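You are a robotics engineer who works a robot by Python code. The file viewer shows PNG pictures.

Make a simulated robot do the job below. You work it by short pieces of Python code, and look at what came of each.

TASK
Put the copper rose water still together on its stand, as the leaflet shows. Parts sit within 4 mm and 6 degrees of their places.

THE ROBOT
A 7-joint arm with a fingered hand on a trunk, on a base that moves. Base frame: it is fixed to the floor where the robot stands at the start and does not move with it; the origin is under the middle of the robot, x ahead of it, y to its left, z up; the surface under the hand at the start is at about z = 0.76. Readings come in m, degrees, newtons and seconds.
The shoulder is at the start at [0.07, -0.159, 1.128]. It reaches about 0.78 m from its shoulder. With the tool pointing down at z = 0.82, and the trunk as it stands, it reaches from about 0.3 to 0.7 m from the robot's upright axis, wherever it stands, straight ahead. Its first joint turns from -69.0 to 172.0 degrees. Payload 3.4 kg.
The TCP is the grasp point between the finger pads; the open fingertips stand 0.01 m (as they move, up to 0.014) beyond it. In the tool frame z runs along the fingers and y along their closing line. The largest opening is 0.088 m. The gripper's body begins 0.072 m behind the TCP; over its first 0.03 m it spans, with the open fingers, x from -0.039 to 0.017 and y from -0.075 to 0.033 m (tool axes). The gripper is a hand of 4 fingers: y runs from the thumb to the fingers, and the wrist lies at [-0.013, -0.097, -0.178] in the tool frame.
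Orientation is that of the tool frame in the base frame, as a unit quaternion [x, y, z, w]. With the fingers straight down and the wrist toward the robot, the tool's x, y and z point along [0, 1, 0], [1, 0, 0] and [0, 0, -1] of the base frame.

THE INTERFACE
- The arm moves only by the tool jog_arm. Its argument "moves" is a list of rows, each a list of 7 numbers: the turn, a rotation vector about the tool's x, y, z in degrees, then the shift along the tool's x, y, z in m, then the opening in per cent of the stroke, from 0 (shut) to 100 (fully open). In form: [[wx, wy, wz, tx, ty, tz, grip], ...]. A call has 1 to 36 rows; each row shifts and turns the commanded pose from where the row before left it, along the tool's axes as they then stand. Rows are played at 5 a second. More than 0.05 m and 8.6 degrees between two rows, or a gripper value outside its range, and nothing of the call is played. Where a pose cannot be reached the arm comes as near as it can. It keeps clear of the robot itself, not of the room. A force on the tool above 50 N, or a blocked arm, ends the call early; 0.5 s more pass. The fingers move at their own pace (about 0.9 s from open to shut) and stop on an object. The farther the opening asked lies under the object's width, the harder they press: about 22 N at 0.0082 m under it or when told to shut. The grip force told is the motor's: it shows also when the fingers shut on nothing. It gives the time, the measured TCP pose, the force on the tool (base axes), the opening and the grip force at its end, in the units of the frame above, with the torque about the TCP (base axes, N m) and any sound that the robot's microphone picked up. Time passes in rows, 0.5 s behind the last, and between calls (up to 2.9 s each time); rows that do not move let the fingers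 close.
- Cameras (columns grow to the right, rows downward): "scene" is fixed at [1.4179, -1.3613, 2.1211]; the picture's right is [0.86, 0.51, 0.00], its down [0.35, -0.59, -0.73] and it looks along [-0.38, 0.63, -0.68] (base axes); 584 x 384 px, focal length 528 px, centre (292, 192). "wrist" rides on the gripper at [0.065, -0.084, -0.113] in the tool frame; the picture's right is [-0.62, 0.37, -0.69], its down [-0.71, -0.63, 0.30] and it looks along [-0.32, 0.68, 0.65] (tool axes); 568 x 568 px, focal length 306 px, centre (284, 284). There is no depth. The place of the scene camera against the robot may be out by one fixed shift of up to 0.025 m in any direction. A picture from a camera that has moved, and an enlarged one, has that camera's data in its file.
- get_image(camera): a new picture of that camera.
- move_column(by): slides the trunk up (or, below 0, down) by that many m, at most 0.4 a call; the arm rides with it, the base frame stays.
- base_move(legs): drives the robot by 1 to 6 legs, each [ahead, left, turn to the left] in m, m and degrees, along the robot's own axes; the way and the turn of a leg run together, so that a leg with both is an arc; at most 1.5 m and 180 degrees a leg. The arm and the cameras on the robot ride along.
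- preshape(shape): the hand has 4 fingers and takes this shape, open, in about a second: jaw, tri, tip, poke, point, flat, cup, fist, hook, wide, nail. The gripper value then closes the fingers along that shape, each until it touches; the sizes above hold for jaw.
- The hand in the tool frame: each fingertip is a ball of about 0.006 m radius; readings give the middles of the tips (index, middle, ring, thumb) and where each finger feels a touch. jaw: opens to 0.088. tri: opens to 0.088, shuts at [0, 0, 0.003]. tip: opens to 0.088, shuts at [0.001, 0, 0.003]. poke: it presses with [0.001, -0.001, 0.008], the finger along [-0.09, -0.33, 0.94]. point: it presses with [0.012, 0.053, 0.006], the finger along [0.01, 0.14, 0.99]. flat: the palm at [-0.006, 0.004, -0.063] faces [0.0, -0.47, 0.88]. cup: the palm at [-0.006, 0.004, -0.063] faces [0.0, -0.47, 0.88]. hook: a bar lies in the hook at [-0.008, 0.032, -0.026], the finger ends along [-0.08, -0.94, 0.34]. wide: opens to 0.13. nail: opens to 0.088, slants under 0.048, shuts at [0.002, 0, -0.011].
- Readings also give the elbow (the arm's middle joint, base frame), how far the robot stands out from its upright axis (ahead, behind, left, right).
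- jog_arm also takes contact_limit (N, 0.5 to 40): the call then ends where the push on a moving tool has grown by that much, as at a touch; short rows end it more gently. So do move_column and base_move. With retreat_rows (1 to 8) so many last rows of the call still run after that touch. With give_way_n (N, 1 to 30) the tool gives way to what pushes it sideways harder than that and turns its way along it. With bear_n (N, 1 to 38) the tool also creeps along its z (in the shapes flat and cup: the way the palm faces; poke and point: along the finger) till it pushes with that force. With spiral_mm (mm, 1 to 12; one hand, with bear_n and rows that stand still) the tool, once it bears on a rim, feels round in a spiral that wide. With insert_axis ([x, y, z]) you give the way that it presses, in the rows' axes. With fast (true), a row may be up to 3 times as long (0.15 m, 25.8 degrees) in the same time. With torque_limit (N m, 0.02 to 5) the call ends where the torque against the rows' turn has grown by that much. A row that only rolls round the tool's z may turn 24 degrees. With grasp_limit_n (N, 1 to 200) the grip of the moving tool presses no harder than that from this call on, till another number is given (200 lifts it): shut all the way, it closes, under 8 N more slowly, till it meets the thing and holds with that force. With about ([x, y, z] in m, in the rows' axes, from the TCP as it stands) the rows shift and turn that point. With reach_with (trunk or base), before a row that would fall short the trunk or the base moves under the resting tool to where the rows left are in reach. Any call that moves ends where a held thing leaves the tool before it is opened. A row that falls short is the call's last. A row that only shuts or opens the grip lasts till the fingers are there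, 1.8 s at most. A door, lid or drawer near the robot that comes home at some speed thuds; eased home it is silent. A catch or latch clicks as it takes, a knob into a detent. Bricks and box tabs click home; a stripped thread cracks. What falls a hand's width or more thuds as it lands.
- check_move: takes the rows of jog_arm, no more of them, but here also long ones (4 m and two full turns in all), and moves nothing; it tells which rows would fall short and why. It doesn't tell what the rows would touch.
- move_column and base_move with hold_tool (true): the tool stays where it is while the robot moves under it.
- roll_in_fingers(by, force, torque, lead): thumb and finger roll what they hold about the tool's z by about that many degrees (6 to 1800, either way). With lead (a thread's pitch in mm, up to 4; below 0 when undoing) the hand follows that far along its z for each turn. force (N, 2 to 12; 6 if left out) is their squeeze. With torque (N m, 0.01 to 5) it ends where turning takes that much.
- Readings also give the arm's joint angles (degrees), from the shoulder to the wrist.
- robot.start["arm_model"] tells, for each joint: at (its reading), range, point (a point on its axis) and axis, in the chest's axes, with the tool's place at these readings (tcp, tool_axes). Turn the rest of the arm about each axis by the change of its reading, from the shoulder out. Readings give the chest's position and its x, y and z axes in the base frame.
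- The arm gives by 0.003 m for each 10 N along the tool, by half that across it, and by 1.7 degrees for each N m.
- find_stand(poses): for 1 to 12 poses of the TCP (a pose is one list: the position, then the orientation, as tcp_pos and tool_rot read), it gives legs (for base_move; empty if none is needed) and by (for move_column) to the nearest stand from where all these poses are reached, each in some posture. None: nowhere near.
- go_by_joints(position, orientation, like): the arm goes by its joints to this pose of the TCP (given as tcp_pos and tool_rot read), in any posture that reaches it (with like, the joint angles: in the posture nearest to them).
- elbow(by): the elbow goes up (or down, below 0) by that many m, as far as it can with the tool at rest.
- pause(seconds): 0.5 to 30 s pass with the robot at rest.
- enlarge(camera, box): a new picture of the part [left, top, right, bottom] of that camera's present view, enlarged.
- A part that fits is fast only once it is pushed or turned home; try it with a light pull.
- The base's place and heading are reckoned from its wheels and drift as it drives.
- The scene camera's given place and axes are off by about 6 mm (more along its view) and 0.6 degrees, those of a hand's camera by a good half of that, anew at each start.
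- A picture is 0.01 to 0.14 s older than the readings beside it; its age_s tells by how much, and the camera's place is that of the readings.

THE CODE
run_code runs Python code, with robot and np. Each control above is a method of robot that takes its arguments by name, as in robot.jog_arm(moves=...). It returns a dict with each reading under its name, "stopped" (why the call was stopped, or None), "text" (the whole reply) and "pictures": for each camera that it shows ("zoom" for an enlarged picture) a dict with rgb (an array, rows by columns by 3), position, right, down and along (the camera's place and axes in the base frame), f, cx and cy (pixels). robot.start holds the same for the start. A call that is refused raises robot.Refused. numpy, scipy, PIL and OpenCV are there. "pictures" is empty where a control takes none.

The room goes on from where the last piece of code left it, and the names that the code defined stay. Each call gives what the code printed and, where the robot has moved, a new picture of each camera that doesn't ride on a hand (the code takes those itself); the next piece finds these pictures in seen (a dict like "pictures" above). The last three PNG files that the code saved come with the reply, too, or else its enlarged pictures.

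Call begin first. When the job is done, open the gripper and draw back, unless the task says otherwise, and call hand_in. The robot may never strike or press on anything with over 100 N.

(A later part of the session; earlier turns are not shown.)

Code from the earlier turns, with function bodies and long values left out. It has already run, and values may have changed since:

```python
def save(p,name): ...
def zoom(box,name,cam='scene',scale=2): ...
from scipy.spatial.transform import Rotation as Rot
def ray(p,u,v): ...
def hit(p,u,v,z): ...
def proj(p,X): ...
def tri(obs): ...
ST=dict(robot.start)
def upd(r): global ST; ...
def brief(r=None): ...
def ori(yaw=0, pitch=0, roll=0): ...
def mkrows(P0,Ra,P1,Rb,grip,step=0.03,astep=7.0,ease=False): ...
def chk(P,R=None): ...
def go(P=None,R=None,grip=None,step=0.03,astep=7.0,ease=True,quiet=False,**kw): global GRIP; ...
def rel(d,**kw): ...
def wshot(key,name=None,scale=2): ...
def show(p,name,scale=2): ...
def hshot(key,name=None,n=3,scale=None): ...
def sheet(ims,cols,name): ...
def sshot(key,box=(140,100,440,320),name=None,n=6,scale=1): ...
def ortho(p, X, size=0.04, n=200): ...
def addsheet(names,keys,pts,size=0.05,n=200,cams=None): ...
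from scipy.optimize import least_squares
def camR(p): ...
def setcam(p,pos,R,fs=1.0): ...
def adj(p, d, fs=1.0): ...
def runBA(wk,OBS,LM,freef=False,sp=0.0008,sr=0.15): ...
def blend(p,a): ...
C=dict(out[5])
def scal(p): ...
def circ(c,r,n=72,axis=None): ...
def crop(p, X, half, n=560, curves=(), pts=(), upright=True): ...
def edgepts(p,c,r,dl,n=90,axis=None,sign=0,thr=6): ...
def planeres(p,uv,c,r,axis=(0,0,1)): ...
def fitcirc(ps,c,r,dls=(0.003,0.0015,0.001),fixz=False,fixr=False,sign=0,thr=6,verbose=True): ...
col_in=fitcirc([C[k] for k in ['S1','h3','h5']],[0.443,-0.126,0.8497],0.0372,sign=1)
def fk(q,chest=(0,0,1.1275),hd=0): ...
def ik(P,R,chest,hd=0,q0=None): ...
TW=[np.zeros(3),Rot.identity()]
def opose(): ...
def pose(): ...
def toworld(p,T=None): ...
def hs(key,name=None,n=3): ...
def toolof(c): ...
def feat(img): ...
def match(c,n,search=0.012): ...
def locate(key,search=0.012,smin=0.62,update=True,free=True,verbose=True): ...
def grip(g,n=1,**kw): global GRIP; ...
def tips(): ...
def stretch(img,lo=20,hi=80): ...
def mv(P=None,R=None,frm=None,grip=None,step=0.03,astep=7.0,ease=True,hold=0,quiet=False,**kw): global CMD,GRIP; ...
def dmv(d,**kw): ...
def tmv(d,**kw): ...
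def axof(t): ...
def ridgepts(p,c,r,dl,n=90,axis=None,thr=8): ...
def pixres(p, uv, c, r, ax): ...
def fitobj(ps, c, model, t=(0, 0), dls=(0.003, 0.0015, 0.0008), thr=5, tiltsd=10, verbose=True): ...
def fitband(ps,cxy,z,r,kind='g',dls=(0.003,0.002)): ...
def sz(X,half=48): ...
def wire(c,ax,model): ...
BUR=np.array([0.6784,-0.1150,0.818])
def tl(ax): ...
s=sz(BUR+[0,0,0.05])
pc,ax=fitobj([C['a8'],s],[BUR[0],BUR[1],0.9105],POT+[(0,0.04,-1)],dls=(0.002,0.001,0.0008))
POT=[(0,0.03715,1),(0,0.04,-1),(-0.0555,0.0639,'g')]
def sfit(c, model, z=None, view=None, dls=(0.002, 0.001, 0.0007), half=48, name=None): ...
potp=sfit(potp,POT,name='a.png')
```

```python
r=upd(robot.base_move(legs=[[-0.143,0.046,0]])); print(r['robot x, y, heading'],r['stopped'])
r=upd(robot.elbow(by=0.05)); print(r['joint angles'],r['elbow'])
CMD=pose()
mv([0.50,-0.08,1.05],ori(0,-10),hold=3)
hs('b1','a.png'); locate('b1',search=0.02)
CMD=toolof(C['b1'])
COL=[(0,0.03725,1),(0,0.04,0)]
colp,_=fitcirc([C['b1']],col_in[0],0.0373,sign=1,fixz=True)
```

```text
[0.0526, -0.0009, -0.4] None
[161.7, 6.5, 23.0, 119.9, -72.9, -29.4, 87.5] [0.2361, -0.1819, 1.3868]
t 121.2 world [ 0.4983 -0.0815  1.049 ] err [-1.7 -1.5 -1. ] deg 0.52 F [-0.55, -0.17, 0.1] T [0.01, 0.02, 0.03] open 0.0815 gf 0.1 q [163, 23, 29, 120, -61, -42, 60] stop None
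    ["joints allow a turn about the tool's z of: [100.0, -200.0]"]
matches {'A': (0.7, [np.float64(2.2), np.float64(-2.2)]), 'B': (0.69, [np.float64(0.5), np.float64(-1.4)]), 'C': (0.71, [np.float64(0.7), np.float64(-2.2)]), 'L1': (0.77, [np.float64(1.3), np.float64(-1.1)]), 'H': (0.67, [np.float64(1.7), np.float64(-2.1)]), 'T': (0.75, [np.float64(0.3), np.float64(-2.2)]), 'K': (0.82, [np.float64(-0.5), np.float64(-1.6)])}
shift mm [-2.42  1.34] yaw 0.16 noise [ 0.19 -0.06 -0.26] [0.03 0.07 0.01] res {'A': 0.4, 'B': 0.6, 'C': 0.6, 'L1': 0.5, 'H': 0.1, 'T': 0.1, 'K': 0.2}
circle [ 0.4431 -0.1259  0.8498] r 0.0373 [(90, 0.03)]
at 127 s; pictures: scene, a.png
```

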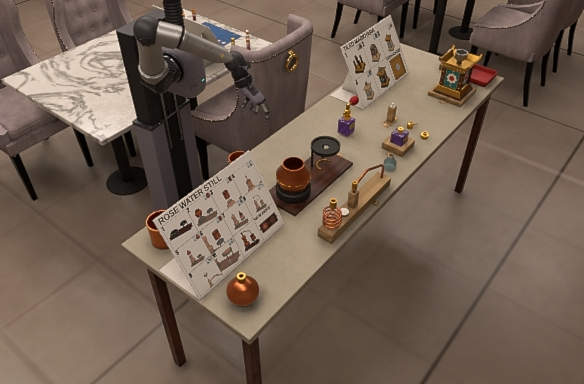

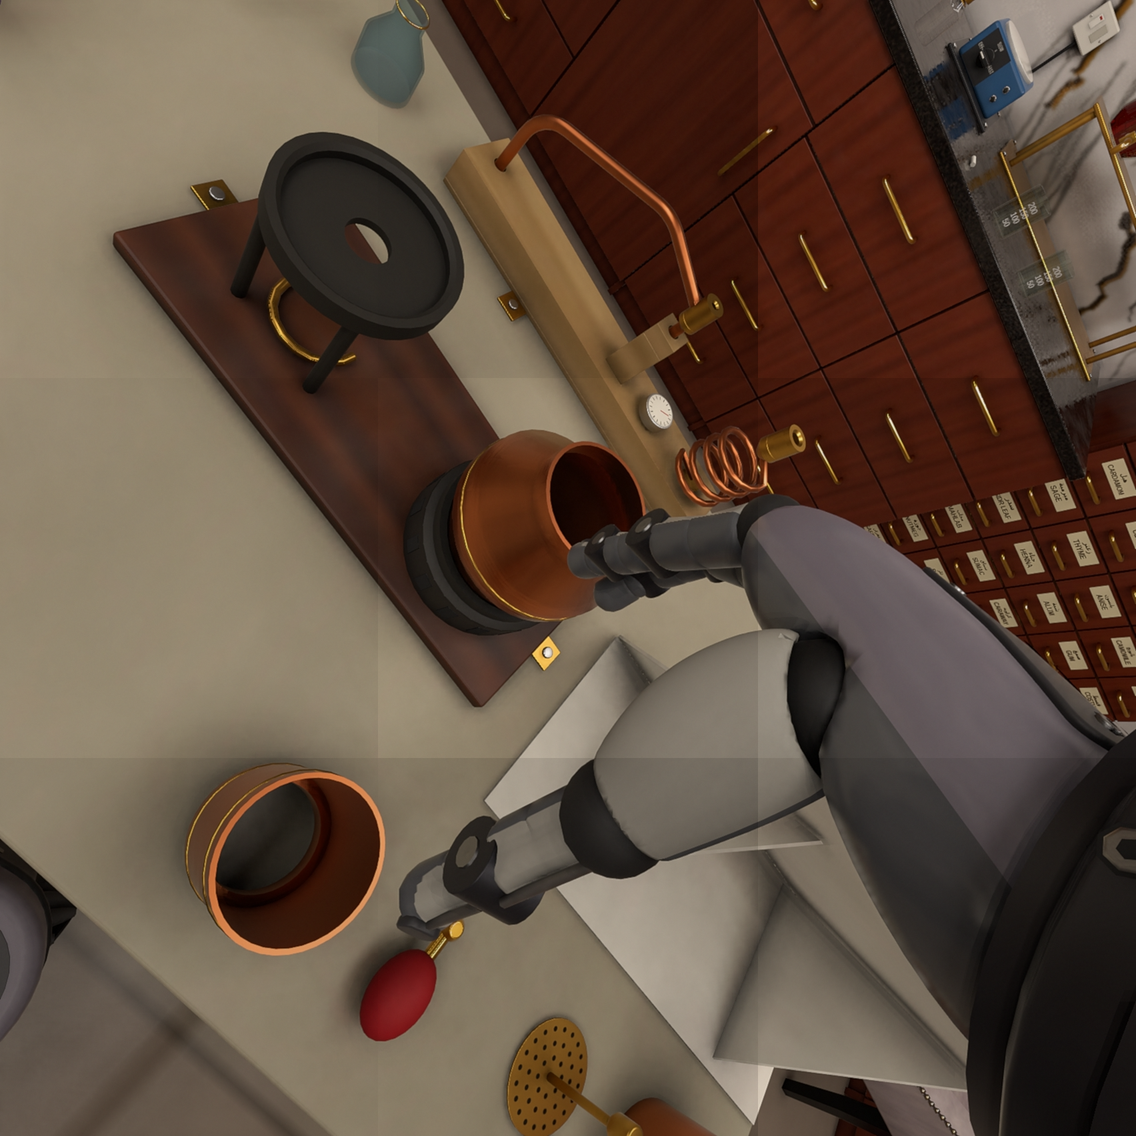

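```python
b1=fitband([C[k] for k in ['h0','h3','b1']],col_in[0],0.840,0.040)
b2=fitband([C[k] for k in ['h0','h3','b1']],col_in[0],0.785,0.040)
grip(40,grasp_limit_n=22); grip(100); tips()
print(chk([colp[0],colp[1],0.843],ori(0)).split('\n')[0])
mv([colp[0],colp[1],0.95],ori(0))
mv([colp[0],colp[1],0.87],step=0.02,hold=3); tips()
hs('b2','a.png')
pc,_=fitcirc([C['b2']],colp,0.0373,sign=1,fixr=True,dls=(0.002,0.001)); T=toolof(C['b2']); print('rim in tool',T[1].inv().apply(pc-T[0])*1000)
COL=[(0,0.03725,1),(0,0.04,0),(b1[0]-0.8498,b1[1],'g'),(b2[0]-0.8498,b2[1],'g')]
crop(C['b2'],pc-[0,0,0.04],0.08,900,curves=wire(pc,np.array([0,0,1.]),COL+[(-0.078,0.04),(-0.09,0.0355)]))['im'].save('b.png')
```

```text
band z,r [0.8386 0.0401] [(37, 0.24), (33, 0.07), (24, 0.1)]
band z,r [0.7824 0.04  ] [(43, 0.29), (40, 0.09), (28, 0.09)]
open 0.0882 gf 0.2 [[6.5, 49.0, 2.3], [-7.2, 49.4, 3.8], [-21.2, -5.7, -45.6], [-0.5, -49.8, 0.7]] {}
every row is in reach
t 133.5 world [ 0.4486 -0.1202  0.957 ] err [5.5 5.7 7. ] deg 1.07 F [-0.4, 0.1, 0.6] T [-0.01, -0.01, 0.03] open 0.0882 gf 0.0 q [163, 22, 14, 144, -121, -29, 115] stop None
    ['out of reach, approached as far as the arm can: row 6 (row 6: joint 4 at its end (1 is at the shoulder); short by 0.004 m and 0.0 degrees)', "joints allow a turn about the tool's z of: [170.0, -180.0]"]
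t 135.3 world [ 0.4495 -0.1207  0.8788] err [6.4 5.2 8.8] deg 1.15 F [-0.24, 0.13, -0.05] T [0.02, 0.03, 0.0] open 0.0882 gf 0.1 q [140, 29, 18, 142, -144, -44, 128] stop None
    ["joints allow a turn about the tool's z of: [180.0, -180.0]"]
open 0.0882 gf 0.1 [[6.5, 49.0, 2.3], [-7.2, 49.4, 3.8], [-21.2, -5.7, -45.6], [-0.5, -49.8, 0.7]] {}
circle [ 0.4428 -0.1256  0.8503] r 0.0373 [(40, 0.04)]
rim in tool [-5.2692 -5.3609 28.3388]
at 135 s; pictures: scene, a.png, b.png
```

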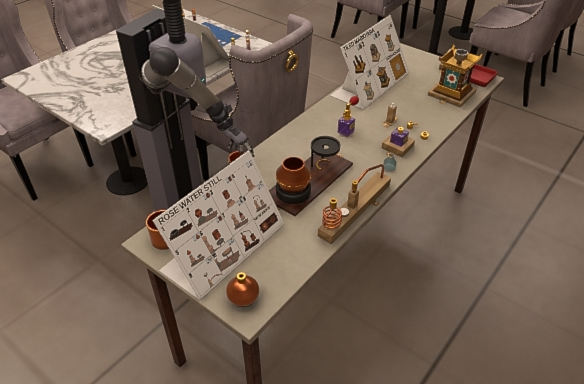

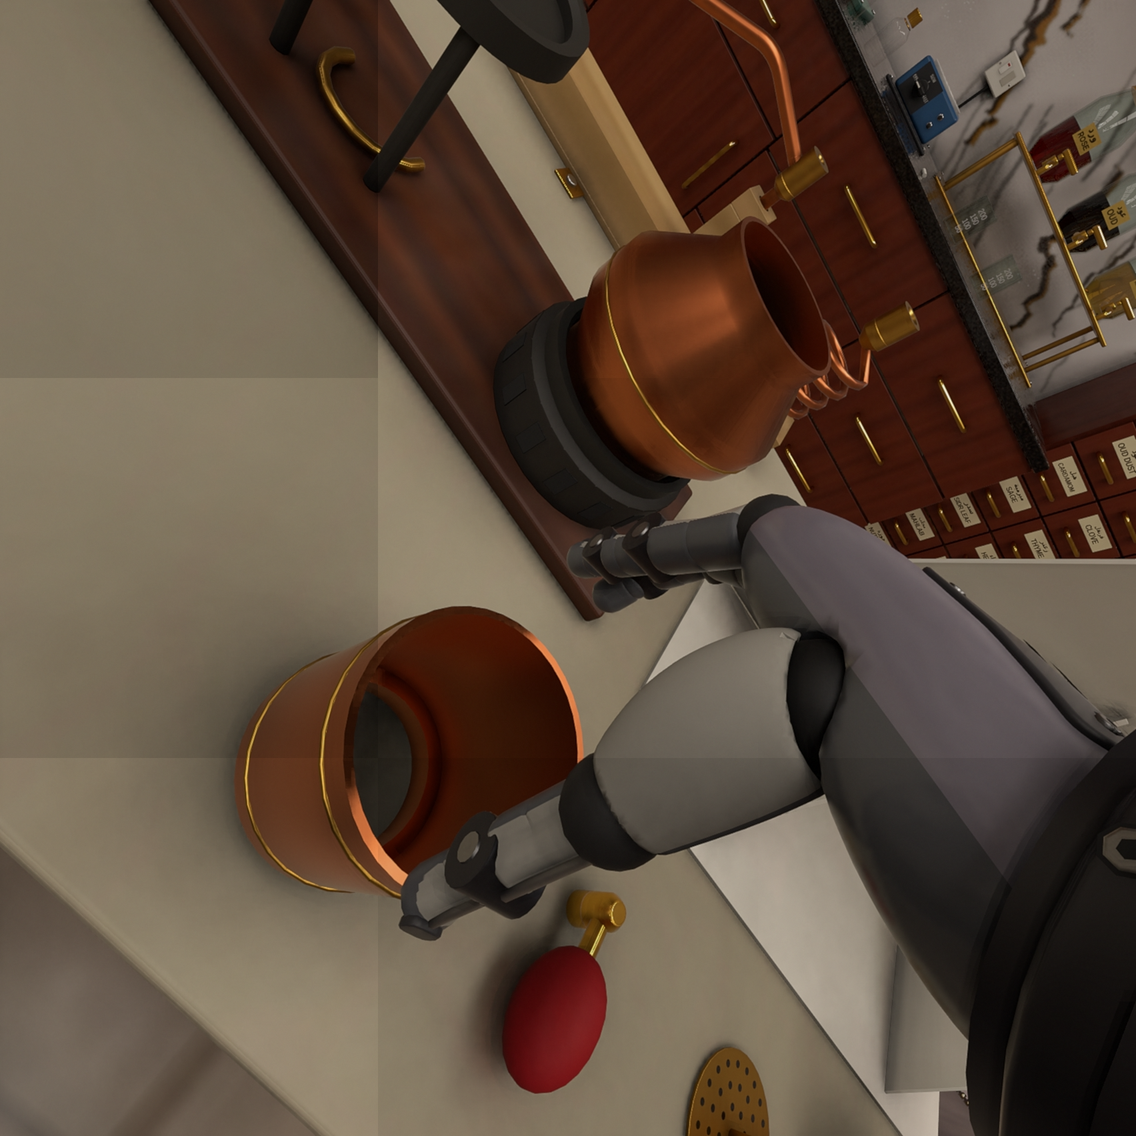

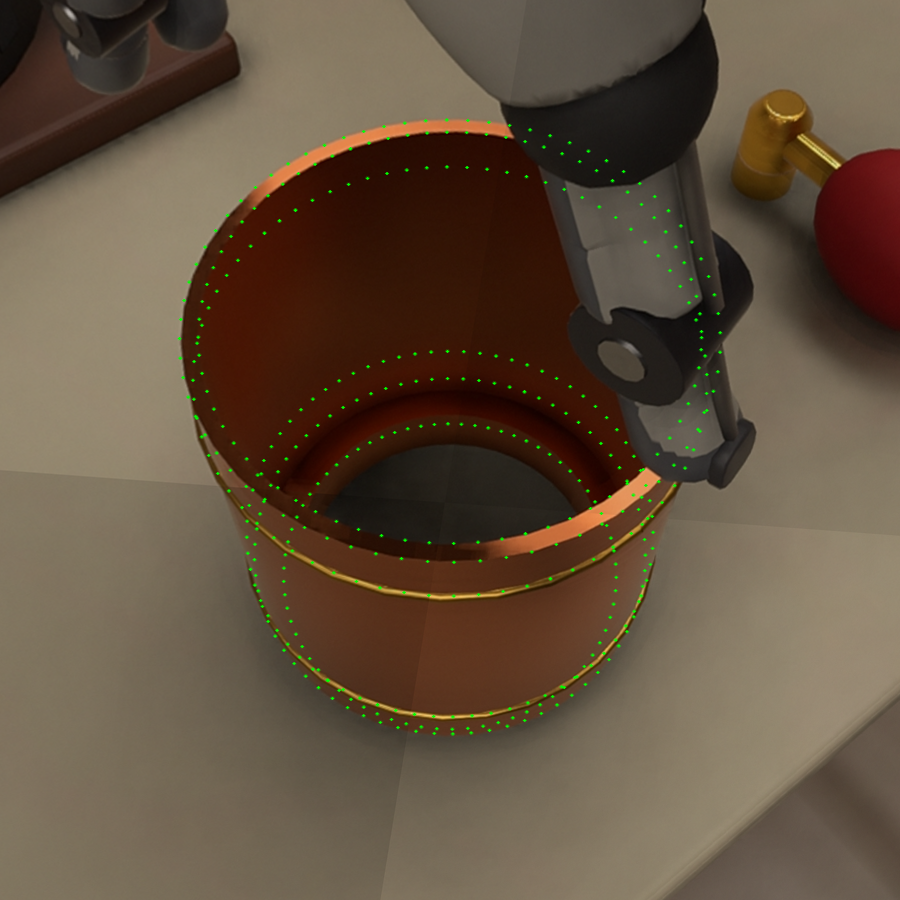

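```python
_mv0=mv
def mv(*a,**k):
    global CMD
    r=_mv0(*a,**k)
    if 'out of reach' in r['text']: print('!!! FELL SHORT'); CMD=pose()
    return r
def gbj(P,R,like=None):
    global CMD
    Po=TW[1].inv().apply(np.array(P)-TW[0]); Ro=TW[1].inv()*R
    kw={} if like is None else {'like':[float(x) for x in like]}
    r=upd(robot.go_by_joints(position=Po.tolist(),orientation=Ro.as_quat().tolist(),**kw)); CMD=(np.array(P,float),R)
    print('gbj',pose()[0],r['joint angles'],r['elbow'],r['stopped']); return r
def drive(legs):
    global CMD
    r=upd(robot.base_move(legs=legs)); print('base',r['robot x, y, heading'],r['stopped'],r['stands out']); CMD=pose(); return r
CMD=pose()
mv([0.48,-0.10,0.97],ori(0)); mv([0.50,-0.08,1.05],ori(0))
drive([[-0.05,0,0]])
gbj([0.47,-0.08,1.05],ori(0,-5),like=[160,0,0,115,0,-15,0])
upd(robot.pause(seconds=0.5)); hs('b3'); locate('b3',search=0.02); CMD=toolof(C['b3'])
print(chk([colp[0],colp[1],0.843],ori(0)).split('\n')[0])
```

```text
t 137.0 world [ 0.4789 -0.1008  0.9705] err [-1.1 -0.8  0.5] deg 0.07 F [-0.1, 0.0, 0.0] T [0.02, 0.01, -0.02] open 0.0882 gf 0.1 q [160, 18, 18, 137, -114, -28, 112] stop None
    ["joints allow a turn about the tool's z of: [170.0, -180.0]"]
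t 139.2 world [ 0.4985 -0.0808  1.0501] err [-1.5 -0.8  0.1] deg 0.07 F [-0.3, 0.7, -0.3] T [0.02, 0.04, -0.01] open 0.0882 gf 0.1 q [168, 20, 25, 128, -77, -32, 77] stop None
    ["joints allow a turn about the tool's z of: [160.0, -220.0]"]
base [0.0024, -0.0007, 0.0] None [0.506, 0.225, 0.239, 0.311]
gbj [ 0.4709 -0.079   1.0513] [169.5, 0.1, 13.4, 119.1, -26.0, -21.0, 34.2] [0.1493, -0.1537, 1.4001] None
matches {'A': (0.73, [np.float64(2.0), np.float64(1.2)]), 'B': (0.65, [np.float64(0.8), np.float64(-0.5)]), 'C': (0.65, [np.float64(2.4), np.float64(0.4)]), 'D': (0.7, [np.float64(2.9), np.float64(1.3)]), 'L1': (0.66, [np.float64(0.7), np.float64(-0.3)]), 'H': (0.77, [np.float64(2.4), np.float64(1.2)]), 'T': (0.7, [np.float64(3.4), np.float64(-0.8)]), 'K': (0.82, [np.float64(3.6), np.float64(-1.5)]), 'F': (0.63, [np.float64(4.0), np.float64(1.1)])}
shift mm [-0.08 -1.2 ] yaw 0.103 noise [-0.65  0.18  0.89] [-0.04 -0.08 -0.01] res {'A': 0.2, 'B': 0.7, 'C': 0.5, 'D': 0.4, 'L1': 0.6, 'H': 0.8, 'T': 0.5, 'K': 0.2, 'F': 0.5}
every row is in reach
at 143 s; pictures: scene, 329_zoom.png, 330_zoom.png, 331_zoom.png
```

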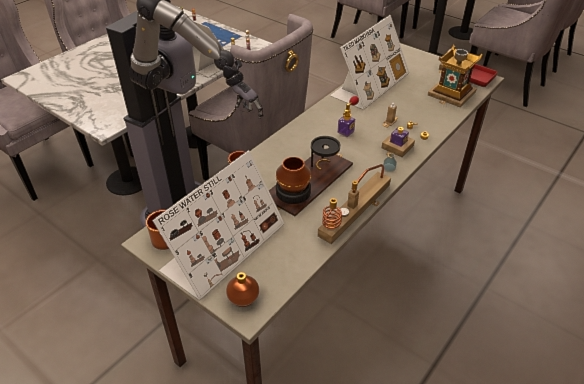

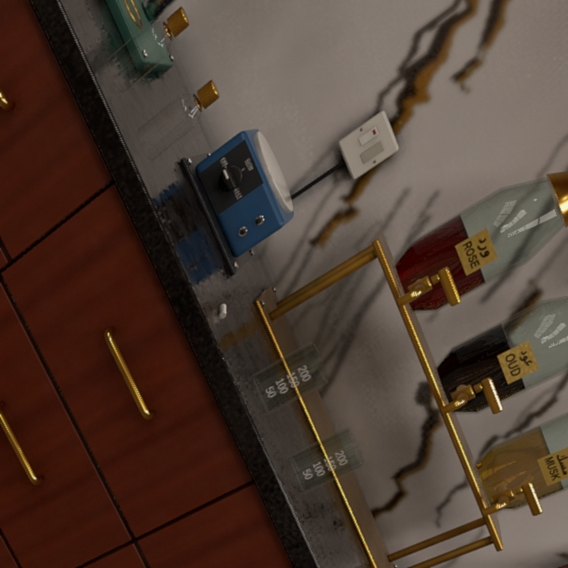

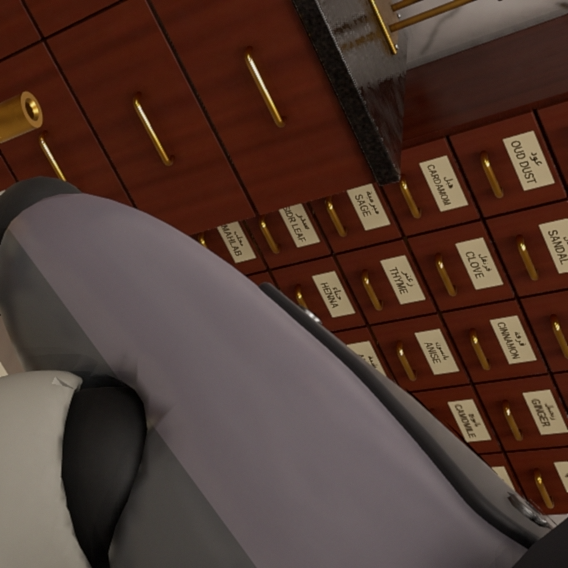

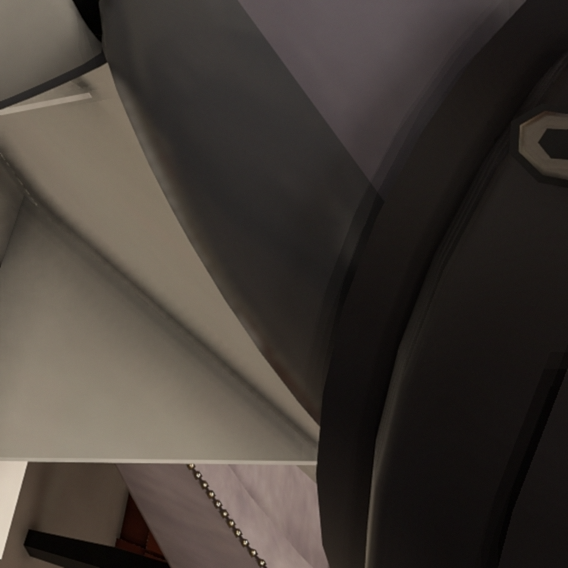

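```python
mv([colp[0],colp[1],0.95],ori(0))
mv([colp[0],colp[1],0.87],step=0.02,hold=3)
hs('b4'); T=toolof(C['b4'])
pc,ax=fitobj([C['b4']],colp,COL,dls=(0.0012,0.0008,0.0006)); d=T[1].inv().apply(pc-T[0]); print('rim in tool',d*1000)
assert np.linalg.norm(d[:2])<0.004
tmv([d[0],d[1]+0.0003,0],quiet=True)
r=tmv([0,0,d[2]+0.008],step=0.005,contact_limit=4,hold=2); tips()
assert not r['stopped']
print(upd(robot.pause(seconds=0.5))['mean force'])
grip(0,grasp_limit_n=18); tips()
dmv([0,0,0.02],step=0.005,hold=4); tips()
hs('b5','a.png'); T=toolof(C['b5'])
pc,ax=fitobj([C['b5']],T[0]+[0,0,0.007],COL,dls=(0.002,0.0012,0.0008,0.0006)); print('in tool',T[1].inv().apply(pc-T[0])*1000,np.degrees(T[1].inv().apply(ax)))
crop(C['b5'],pc-[0,0,0.04],0.08,900,curves=wire(pc,ax,COL+[(-0.078,0.04),(-0.09,0.0355)]))['im'].save('a.png')
```

```text
t 144.4 world [ 0.4426 -0.1262  0.9488] err [-0.5 -0.3 -1.2] deg 0.23 F [-1.0, 0.8, -0.7] T [0.02, 0.01, 0.03] open 0.0882 gf 0.1 q [160, -12, 1, 135, -26, 14, 36] stop None
    ["joints allow a turn about the tool's z of: [0.0, -230.0]"]
t 146.9 world [ 0.4417 -0.1282  0.8676] err [-1.4 -2.3 -2.4] deg 0.23 F [0.24, -0.04, 0.24] T [-0.01, -0.03, 0.02] open 0.0882 gf 0.0 q [142, -14, -1, 132, -10, 28, 22] stop None
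    ["joints allow a turn about the tool's z of: [0.0, -40.0]"]
obj [ 0.4429 -0.1276  0.8495] axis xy deg [-0.03 -0.11] [(53, 0.06), (65, 0.15), (26, 0.15), (36, 0.05)]
rim in tool [ 0.0106  0.7341 18.5889]
t 149.6 world [ 0.4439 -0.127   0.8443] err [-0.2 -1.1  0.9] deg 0.23 F [-0.46, -0.37, 0.49] T [0.0, 0.0, 0.01] open 0.0882 gf 0.1 q [136, -12, 0, 130, -4, 31, 15] stop None
    ['touch: [-, -, -, [0.0008, -0.0409, -0.0084]]', "joints allow a turn about the tool's z of: [0.0, -40.0]"]
open 0.0882 gf 0.1 [[6.5, 49.0, 2.3], [-7.2, 49.4, 3.8], [-21.2, -5.7, -45.6], [-0.5, -49.8, 0.7]] {'touch': [None, None, None, [0.0008, -0.0409, -0.0084]]}
[-0.34, 0.03, 0.41]
open 0.0769 gf 17.6 [[6.5, 40.7, 4.6], [-8.3, 42.4, 3.0], [-21.1, -6.3, -46.7], [-0.1, -46.7, 2.4]] {'touch': [[0.0066, 0.0368, 0.002], [-0.006, 0.0383, 0.0031], None, [0.0011, -0.0407, -0.0078]]}
t 153.5 world [ 0.4435 -0.127   0.8633] err [-0.6 -1.1 -0.1] deg 0.23 F [0.47, -0.12, -1.44] T [-0.02, -0.01, -0.02] open 0.0726 gf 18.5 q [141, -11, 1, 132, -4, 28, 15] stop None
    ['touch: [[0.0067, 0.0377, 0.0004], [-0.0075, 0.0388, 0.0037], -, [0.0013, -0.0403, -0.0088]]', "joints allow a turn about the tool's z of: [0.0, -50.0]"]
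open 0.0726 gf 18.5 [[8.5, 41.0, 3.0], [-8.3, 42.4, 3.0], [-20.8, -3.7, -54.9], [-0.4, -43.2, 3.3]] {'touch': [[0.0067, 0.0377, 0.0004], [-0.0075, 0.0388, 0.0037], None, [0.0013, -0.0403, -0.0088]]}
obj [ 0.4444 -0.1272  0.8697] axis xy deg [ 0.88 -1.13] [(33, 0.05), (54, 0.18), (20, 0.19), (33, 0.06)]
in tool [-0.4333  0.64   -6.6025] [ -0.9907   0.9953 -57.2786]
at 154 s; pictures: scene, a.png
```

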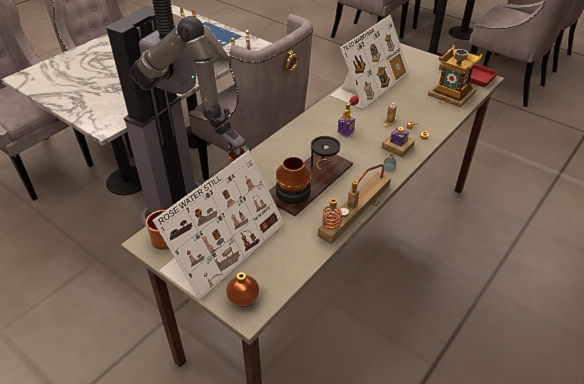

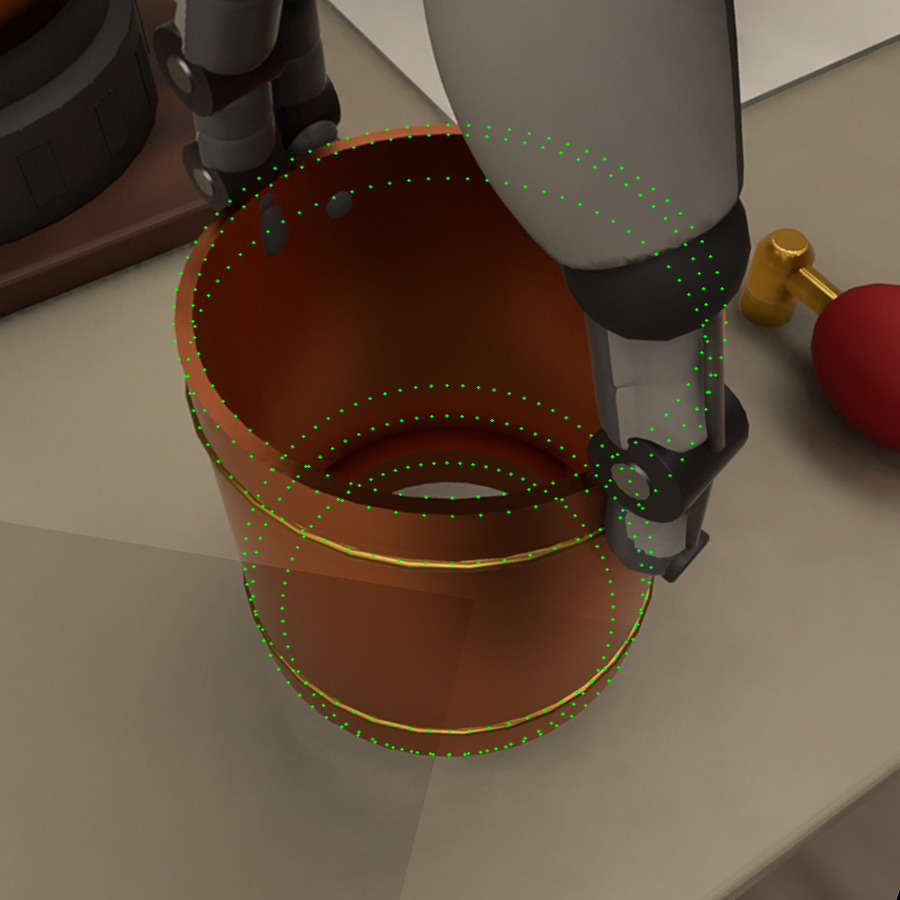

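```python
def align(a,b):
    a=np.array(a,float)/np.linalg.norm(a); b=np.array(b,float)/np.linalg.norm(b); v=np.cross(a,b); s=np.linalg.norm(v)
    return Rot.identity() if s<1e-9 else Rot.from_rotvec(v/s*np.arctan2(s,a@b))
def place_pose(T,pc,ax,target):
    # tool pose that puts the part's reference point at target with its axis upright
    Q=align(ax,[0,0,1]); return np.array(target)+Q.apply(T[0]-pc),Q*T[1]
CMD=T
Pt,Rt=place_pose(T,pc,ax,[potp[0],potp[1],0.9124+0.09+0.015])
hp=(T[1].inv().apply(pc-T[0]),T[1].inv().apply(ax))
mv([0.47,-0.11,1.03],Rt,step=0.02)
mv([Pt[0],Pt[1],1.03],step=0.02)
mv(Pt,step=0.01,hold=3); tips()
hs('b6'); locate('b6',free=False); T=toolof(C['b6'])
s=sz(potp+[0,0,0.04])
pc0,ax0=T[0]+T[1].apply(hp[0]),T[1].apply(hp[1])
pc,ax=fitobj([C['b6']],pc0,COL,t=tl(ax0),dls=(0.0015,0.0008,0.0006))
pc,ax=fitobj([C['b6'],s],pc,COL,t=tl(ax),dls=(0.0012,0.0008,0.0006)); print('foot-pot',(pc-ax*0.09-potp)*1000)
sheet([crop(q,pc-[0,0,0.06],0.085,800,curves=wire(pc,ax,COL+[(-0.078,0.04),(-0.09,0.0355)])+[circ(potp,0.04)])['im'] for q in (C['b6'],s)],2,'a.png')
```

```text
t 157.7 world [ 0.4713 -0.1101  1.0288] err [ 1.3 -0.1 -1.2] deg 0.3 F [0.3, 0.9, -1.7] T [0.01, 0.02, -0.01] open 0.0733 gf 17.9 q [145, 47, 46, 126, 80, 58, -103] stop None
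    ['touch: [[0.0066, 0.037, 0.0028], [-0.0059, 0.0388, 0.0024], -, [0.0007, -0.0412, -0.0092]]', "joints allow a turn about the tool's z of: [330.0, -40.0]"]
t 161.5 world [ 0.6778 -0.1148  1.0283] err [ 0.  -0.  -1.7] deg 0.3 F [0.8, -0.3, -1.3] T [0.03, -0.02, 0.02] open 0.0734 gf 18.0 q [118, 24, 54, 66, 98, 51, -138] stop None
    ['touch: [[0.0066, 0.0368, 0.0016], [-0.007, 0.0377, 0.0033], -, [0.0011, -0.041, -0.0088]]', "joints allow a turn about the tool's z of: [60.0, -20.0]"]
t 162.5 world [ 0.6773 -0.1139  1.0098] err [-0.5  0.9 -1. ] deg 0.3 F [0.45, 0.1, -1.63] T [-0.06, 0.0, -0.01] open 0.074 gf 17.8 q [117, 24, 53, 68, 96, 48, -136] stop None
    ['touch: [[0.0071, 0.0367, 0.0005], [-0.0064, 0.0381, 0.0038], -, [0.0009, -0.0414, -0.0093]]', "joints allow a turn about the tool's z of: [70.0, -20.0]"]
open 0.074 gf 17.8 [[8.1, 40.3, 3.0], [-7.3, 41.4, 3.1], [-20.8, -3.7, -54.9], [0.0, -44.9, 1.7]] {'touch': [[0.0071, 0.0367, 0.0005], [-0.0064, 0.0381, 0.0038], None, [0.0009, -0.0414, -0.0093]]}
matches {'C': (0.73, [np.float64(0.7), np.float64(-0.8)]), 'T': (0.62, [np.float64(1.1), np.float64(-1.1)]), 'P': (0.64, [np.float64(1.2), np.float64(-1.0)]), 'M': (0.69, [np.float64(1.3), np.float64(-1.7)])}
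shift mm [-0.19  0.45] yaw -0.008 noise [-0.4  -0.14 -0.22] [-0.03 -0.03  0.02] res {'C': 0.3, 'T': 0.3, 'P': 0.4, 'M': 0.3}
obj [ 0.6765 -0.1125  1.015 ] axis xy deg [ 0.33 -0.2 ] [(52, 0.04), (55, 0.22), (21, 0.17), (34, 0.06)]
obj [ 0.6766 -0.1126  1.0149] axis xy deg [ 0.34 -0.17] [(51, 0.05), (55, 0.23), (21, 0.17), (34, 0.06), (66, 0.05), (68, 0.1), (35, 0.09), (44, 0.07)]
foot-pot [-2.2939  2.8156 12.53  ]
at 163 s; pictures: scene, a.png
```

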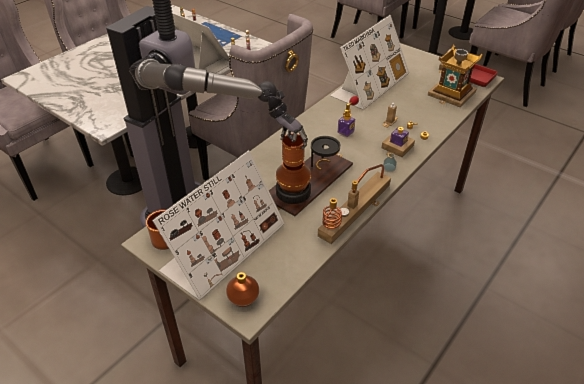

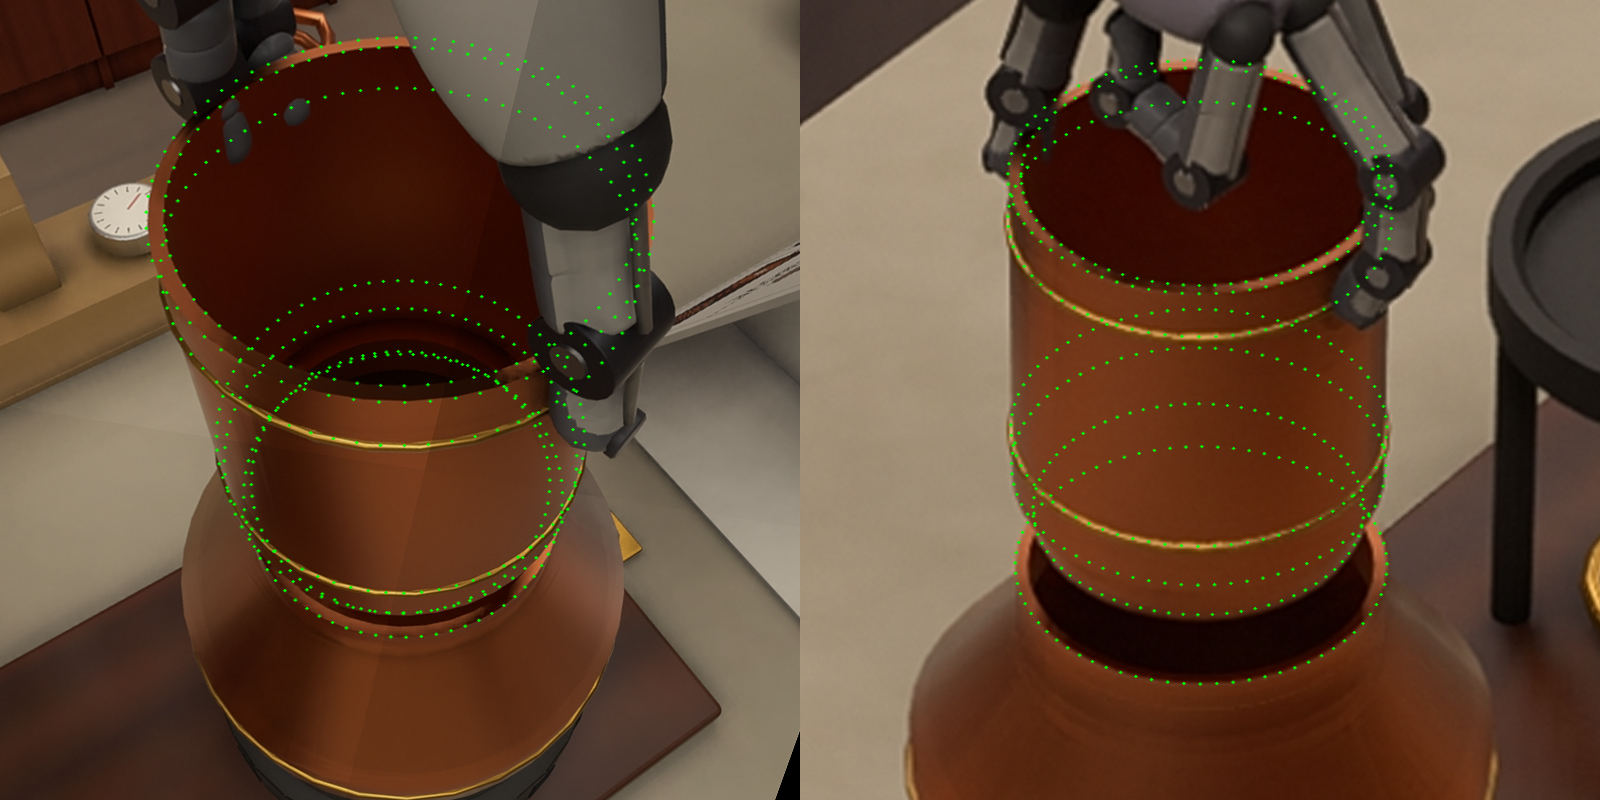

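```python
def measure(key,model,target,L,dls=(0.0015,0.0008,0.0006),look=0.04,name='a.png',extra=(),half=0.085,loc=True):
    global hp,T,pc,ax,s
    hs(key)
    if loc: locate(key,free=False,verbose=False)
    T=toolof(C[key]); s=sz(np.array(target)+[0,0,look])
    pc0,ax0=T[0]+T[1].apply(hp[0]),T[1].apply(hp[1])
    pc,ax=fitobj([C[key]],pc0,model,t=tl(ax0),dls=dls)
    pc,ax=fitobj([C[key],s],pc,model,t=tl(ax),dls=(0.001,0.0006))
    hp=(T[1].inv().apply(pc-T[0]),T[1].inv().apply(ax))
    print('foot-target mm',np.round((pc-ax*L-target)*1000,2),'in tool',np.round(hp[0]*1000,1),np.round(np.degrees(hp[1][:2]),2))
    if name: sheet([crop(q,np.array(target)+[0,0,look],half,700,curves=wire(pc,ax,list(model)+list(extra)))['im'] for q in (C[key],s)],2,name)
    return pc-ax*L-target
Pt,Rt=place_pose(T,pc,ax,potp+[0,0,0.09+0.003]); mv(Pt,Rt,frm=T,step=0.005,hold=3)
hp=(T[1].inv().apply(pc-T[0]),T[1].inv().apply(ax))
e=measure('b7',COL,potp,0.09,extra=[(-0.09,0.0355)])
assert np.linalg.norm(e[:2])<0.0025
dmv([-e[0],-e[1],0],hold=1,quiet=True)
dmv([0,0,-0.02],step=0.002,ease=False,contact_limit=4)
print(upd(robot.pause(seconds=1))['mean force'])
e=measure('b8',COL,potp,0.09,name='b.png')
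```

```text
t 164.2 world [ 0.6788 -0.117   1.0005] err [ 0.2 -1.8  1.1] deg 0.34 F [-0.12, -0.03, -1.66] T [0.0, 0.05, 0.0] open 0.074 gf 18.0 q [116, 24, 52, 68, 95, 48, -136] stop None
    ['touch: [[0.0069, 0.0364, 0.001], [-0.0059, 0.0378, 0.003], -, [0.0004, -0.0409, -0.0094]]', "joints allow a turn about the tool's z of: [70.0, -20.0]"]
obj [ 0.6782 -0.1159  1.0062] axis xy deg [0.13 0.18] [(53, 0.04), (55, 0.21), (21, 0.16), (34, 0.06)]
obj [ 0.6781 -0.116   1.0063] axis xy deg [0.02 0.14] [(51, 0.11), (56, 0.11), (21, 0.15), (34, 0.08), (63, 0.05), (69, 0.07), (34, 0.12), (45, 0.15)]
foot-target mm [-0.31 -1.12  3.91] in tool [-0.1 -0.4 -6.2] [-1.23  0.92]
t 167.6 world [ 0.6798 -0.1161  0.9869] err [ 0.9 -2.   7.5] deg 0.26 F [-0.3, 0.4, 0.8] T [0.02, -0.08, 0.03] open 0.0736 gf 18.4 q [115, 24, 52, 68, 94, 46, -134] stop stopped in row 11: the force on the tool changed by as much as was asked; the commanded pose now lies on the row's line, as far along as the tool got
    ['touch: [[0.0072, 0.0373, 0.0026], [-0.006, 0.0375, 0.0036], -, [0.002, -0.0408, -0.0089]]', "joints allow a turn about the tool's z of: [70.0, -20.0]", "stopped in row 11: the force on the tool changed by as much as was asked; the commanded pose now lies on the row's line, as far along as the tool got"]
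[0.44, 0.34, 0.63]
obj [ 0.6789 -0.1151  0.9927] axis xy deg [ 0.13 -0.1 ] [(51, 0.04), (56, 0.21), (21, 0.18), (34, 0.07)]
obj [ 0.6786 -0.1154  0.9926] axis xy deg [-0.14 -0.26] [(51, 0.27), (54, 0.15), (21, 0.24), (34, 0.08), (57, 0.06), (70, 0.06), (35, 0.16), (46, 0.2)]
foot-target mm [ 0.53  0.15 -9.84] in tool [-0.3 -0.6 -6. ] [-1.62  0.83]
at 169 s; pictures: scene, a.png, b.png
```

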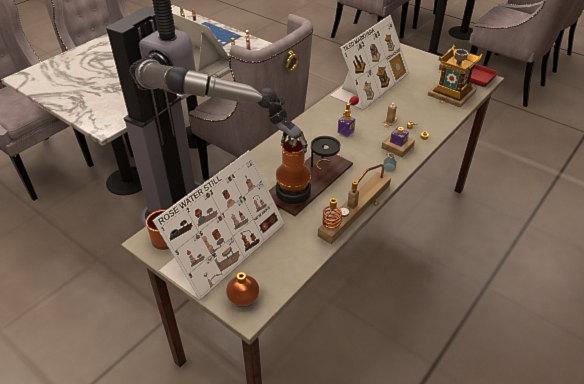

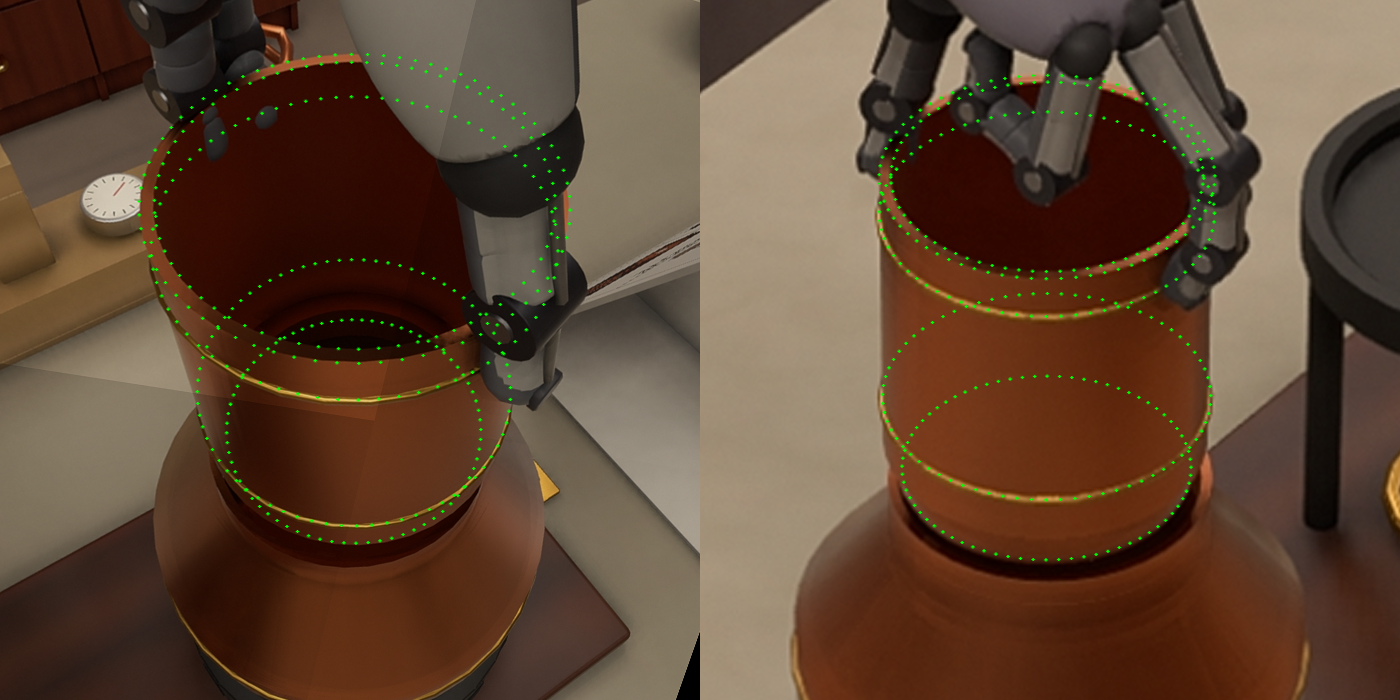

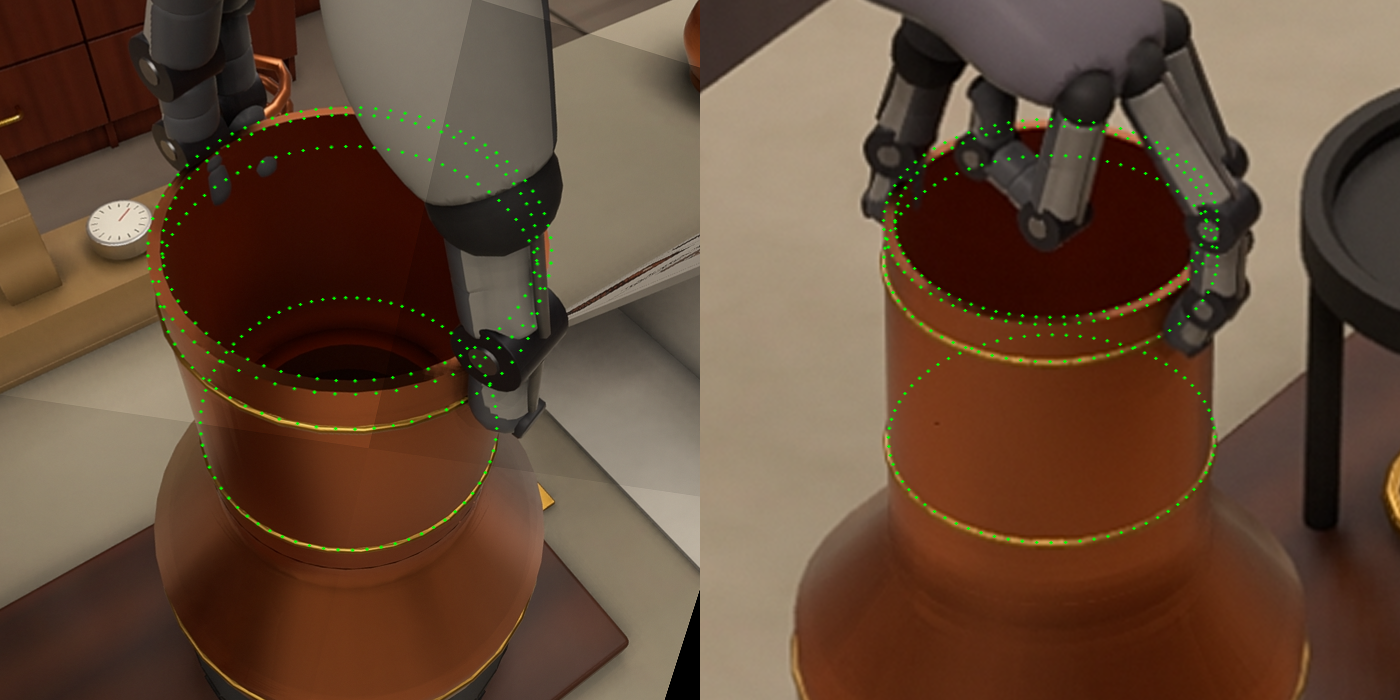

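```python
def release(g=100):
    grip(0,n=3,grasp_limit_n=3); grip(g,n=1); upd(robot.pause(seconds=1.0)); tips()
release()
dmv([0,0,0.02],step=0.005,contact_limit=3); tips()
dmv([0,0,0.06],step=0.02,hold=2)
hs('b9'); locate('b9',free=False); s=sz(potp+[0,0,0.04])
colq,ax=fitobj([C['b9'],s],[0.6786,-0.1152,0.9925],COL,dls=(0.0015,0.0008,0.0006))
sheet([crop(q,potp+[0,0,0.03],0.095,700,curves=wire(colq,ax,COL))['im'] for q in (C['b9'],s)],2,'a.png')
```

```text
open 0.0826 gf 0.1 [[8.3, 48.6, 2.4], [-7.5, 49.3, 3.3], [-21.0, -6.8, -47.5], [-0.1, -50.1, 1.3]] {}
t 177.5 world [ 0.6796 -0.1147  1.0062] err [-0.2  1.3 -0.7] deg 0.19 F [0.6, -0.8, -0.2] T [-0.03, 0.0, 0.03] open 0.0826 gf 0.0 q [116, 24, 53, 67, 96, 48, -136] stop None
    ["joints allow a turn about the tool's z of: [60.0, -20.0]"]
open 0.0826 gf 0.0 [[8.3, 48.6, 2.4], [-7.5, 49.3, 3.3], [-21.0, -6.8, -47.5], [-0.1, -50.1, 1.3]] {}
t 179.1 world [ 0.6797 -0.1151  1.0669] err [-0.1  0.9  0. ] deg 0.27 F [0.23, 0.03, 0.34] T [0.01, 0.01, -0.01] open 0.0826 gf 0.0 q [120, 23, 57, 62, 100, 55, -142] stop None
    ["joints allow a turn about the tool's z of: [60.0, -20.0]"]
matches {'C': (0.74, [np.float64(0.8), np.float64(-0.6)]), 'T': (0.78, [np.float64(0.9), np.float64(-1.0)]), 'P': (0.71, [np.float64(0.9), np.float64(-0.7)]), 'M': (0.76, [np.float64(0.4), np.float64(-2.4)]), 'F': (0.8, [np.float64(0.8), np.float64(-0.8)])}
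shift mm [-0.08  0.01] yaw 0.013 noise [-0.14  0.09  0.03] [ 0.03 -0.09  0.  ] res {'C': 0.4, 'T': 0.2, 'P': 0.0, 'M': 0.2, 'F': 0.2}
obj [ 0.6785 -0.1152  0.9923] axis xy deg [-0.04 -0.1 ] [(90, 0.13), (90, 0.12), (32, 0.2), (38, 0.12), (90, 0.08), (90, 0.05), (41, 0.16), (49, 0.17)]
at 179 s; pictures: scene, a.png
```

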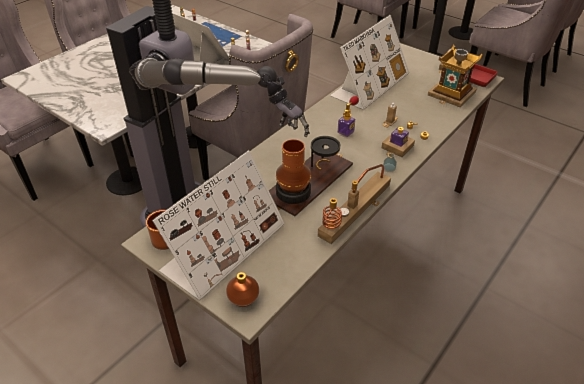

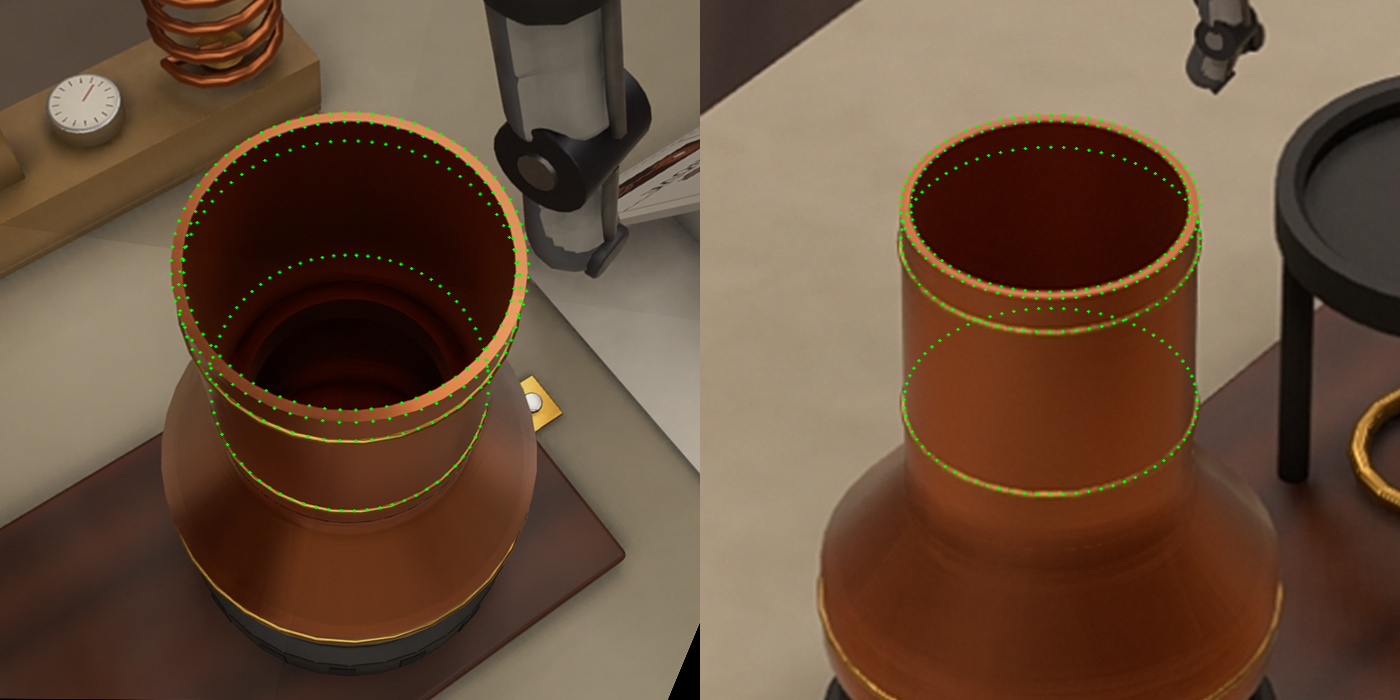

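```python
mv([0.48,-0.13,1.08],ori(0))
gbj([0.42,-0.33,1.04],ori(-20),like=[155,20,-5,105,0,-15,0])
grip(50)
mv([0.40,-0.40,0.92],ori(-20),step=0.025,hold=3)
hs('c1','a.png')
sv=np.array([0.4256,-0.4073,0.7625])
fitcirc([C[k] for k in ['h5','b1','s2']],sv,0.035,dls=(0.002,0.001))
sheet([crop(C[k],sv+[0,0,0.04],0.06,600,curves=[circ(sv,0.035),circ(sv+[0,0,0.0875],0.007),circ(sv+[0,0,0.07],0.007)])['im'] for k in ['c1','h5']],2,'b.png')
```

```text
t 182.0 world [ 0.4787 -0.1276  1.079 ] err [-1.3  2.4 -1. ] deg 0.01 F [0.0, 0.2, 0.4] T [0.0, 0.01, 0.04] open 0.0826 gf 0.1 q [148, 51, 50, 120, 90, 63, -115] stop None
    ["joints allow a turn about the tool's z of: [330.0, -40.0]"]
gbj [ 0.419  -0.3288  1.0397] [169.6, -4.2, -34.2, 127.7, 61.1, -17.6, -64.9] [0.1481, -0.1589, 1.3963] None
t 188.7 world [ 0.4004 -0.3989  0.9205] err [0.4 1.1 0.5] deg 0.37 F [0.62, -0.33, -0.08] T [0.0, 0.02, 0.02] open 0.0437 gf 0.0 q [149, 12, -42, 124, 118, -26, -130] stop None
    ["joints allow a turn about the tool's z of: [270.0, -200.0]"]
circle [ 0.4261 -0.4078  0.7619] r 0.03564 [(70, 0.09), (76, 0.28), (90, 0.1)]
at 189 s; pictures: scene, a.png, b.png
```

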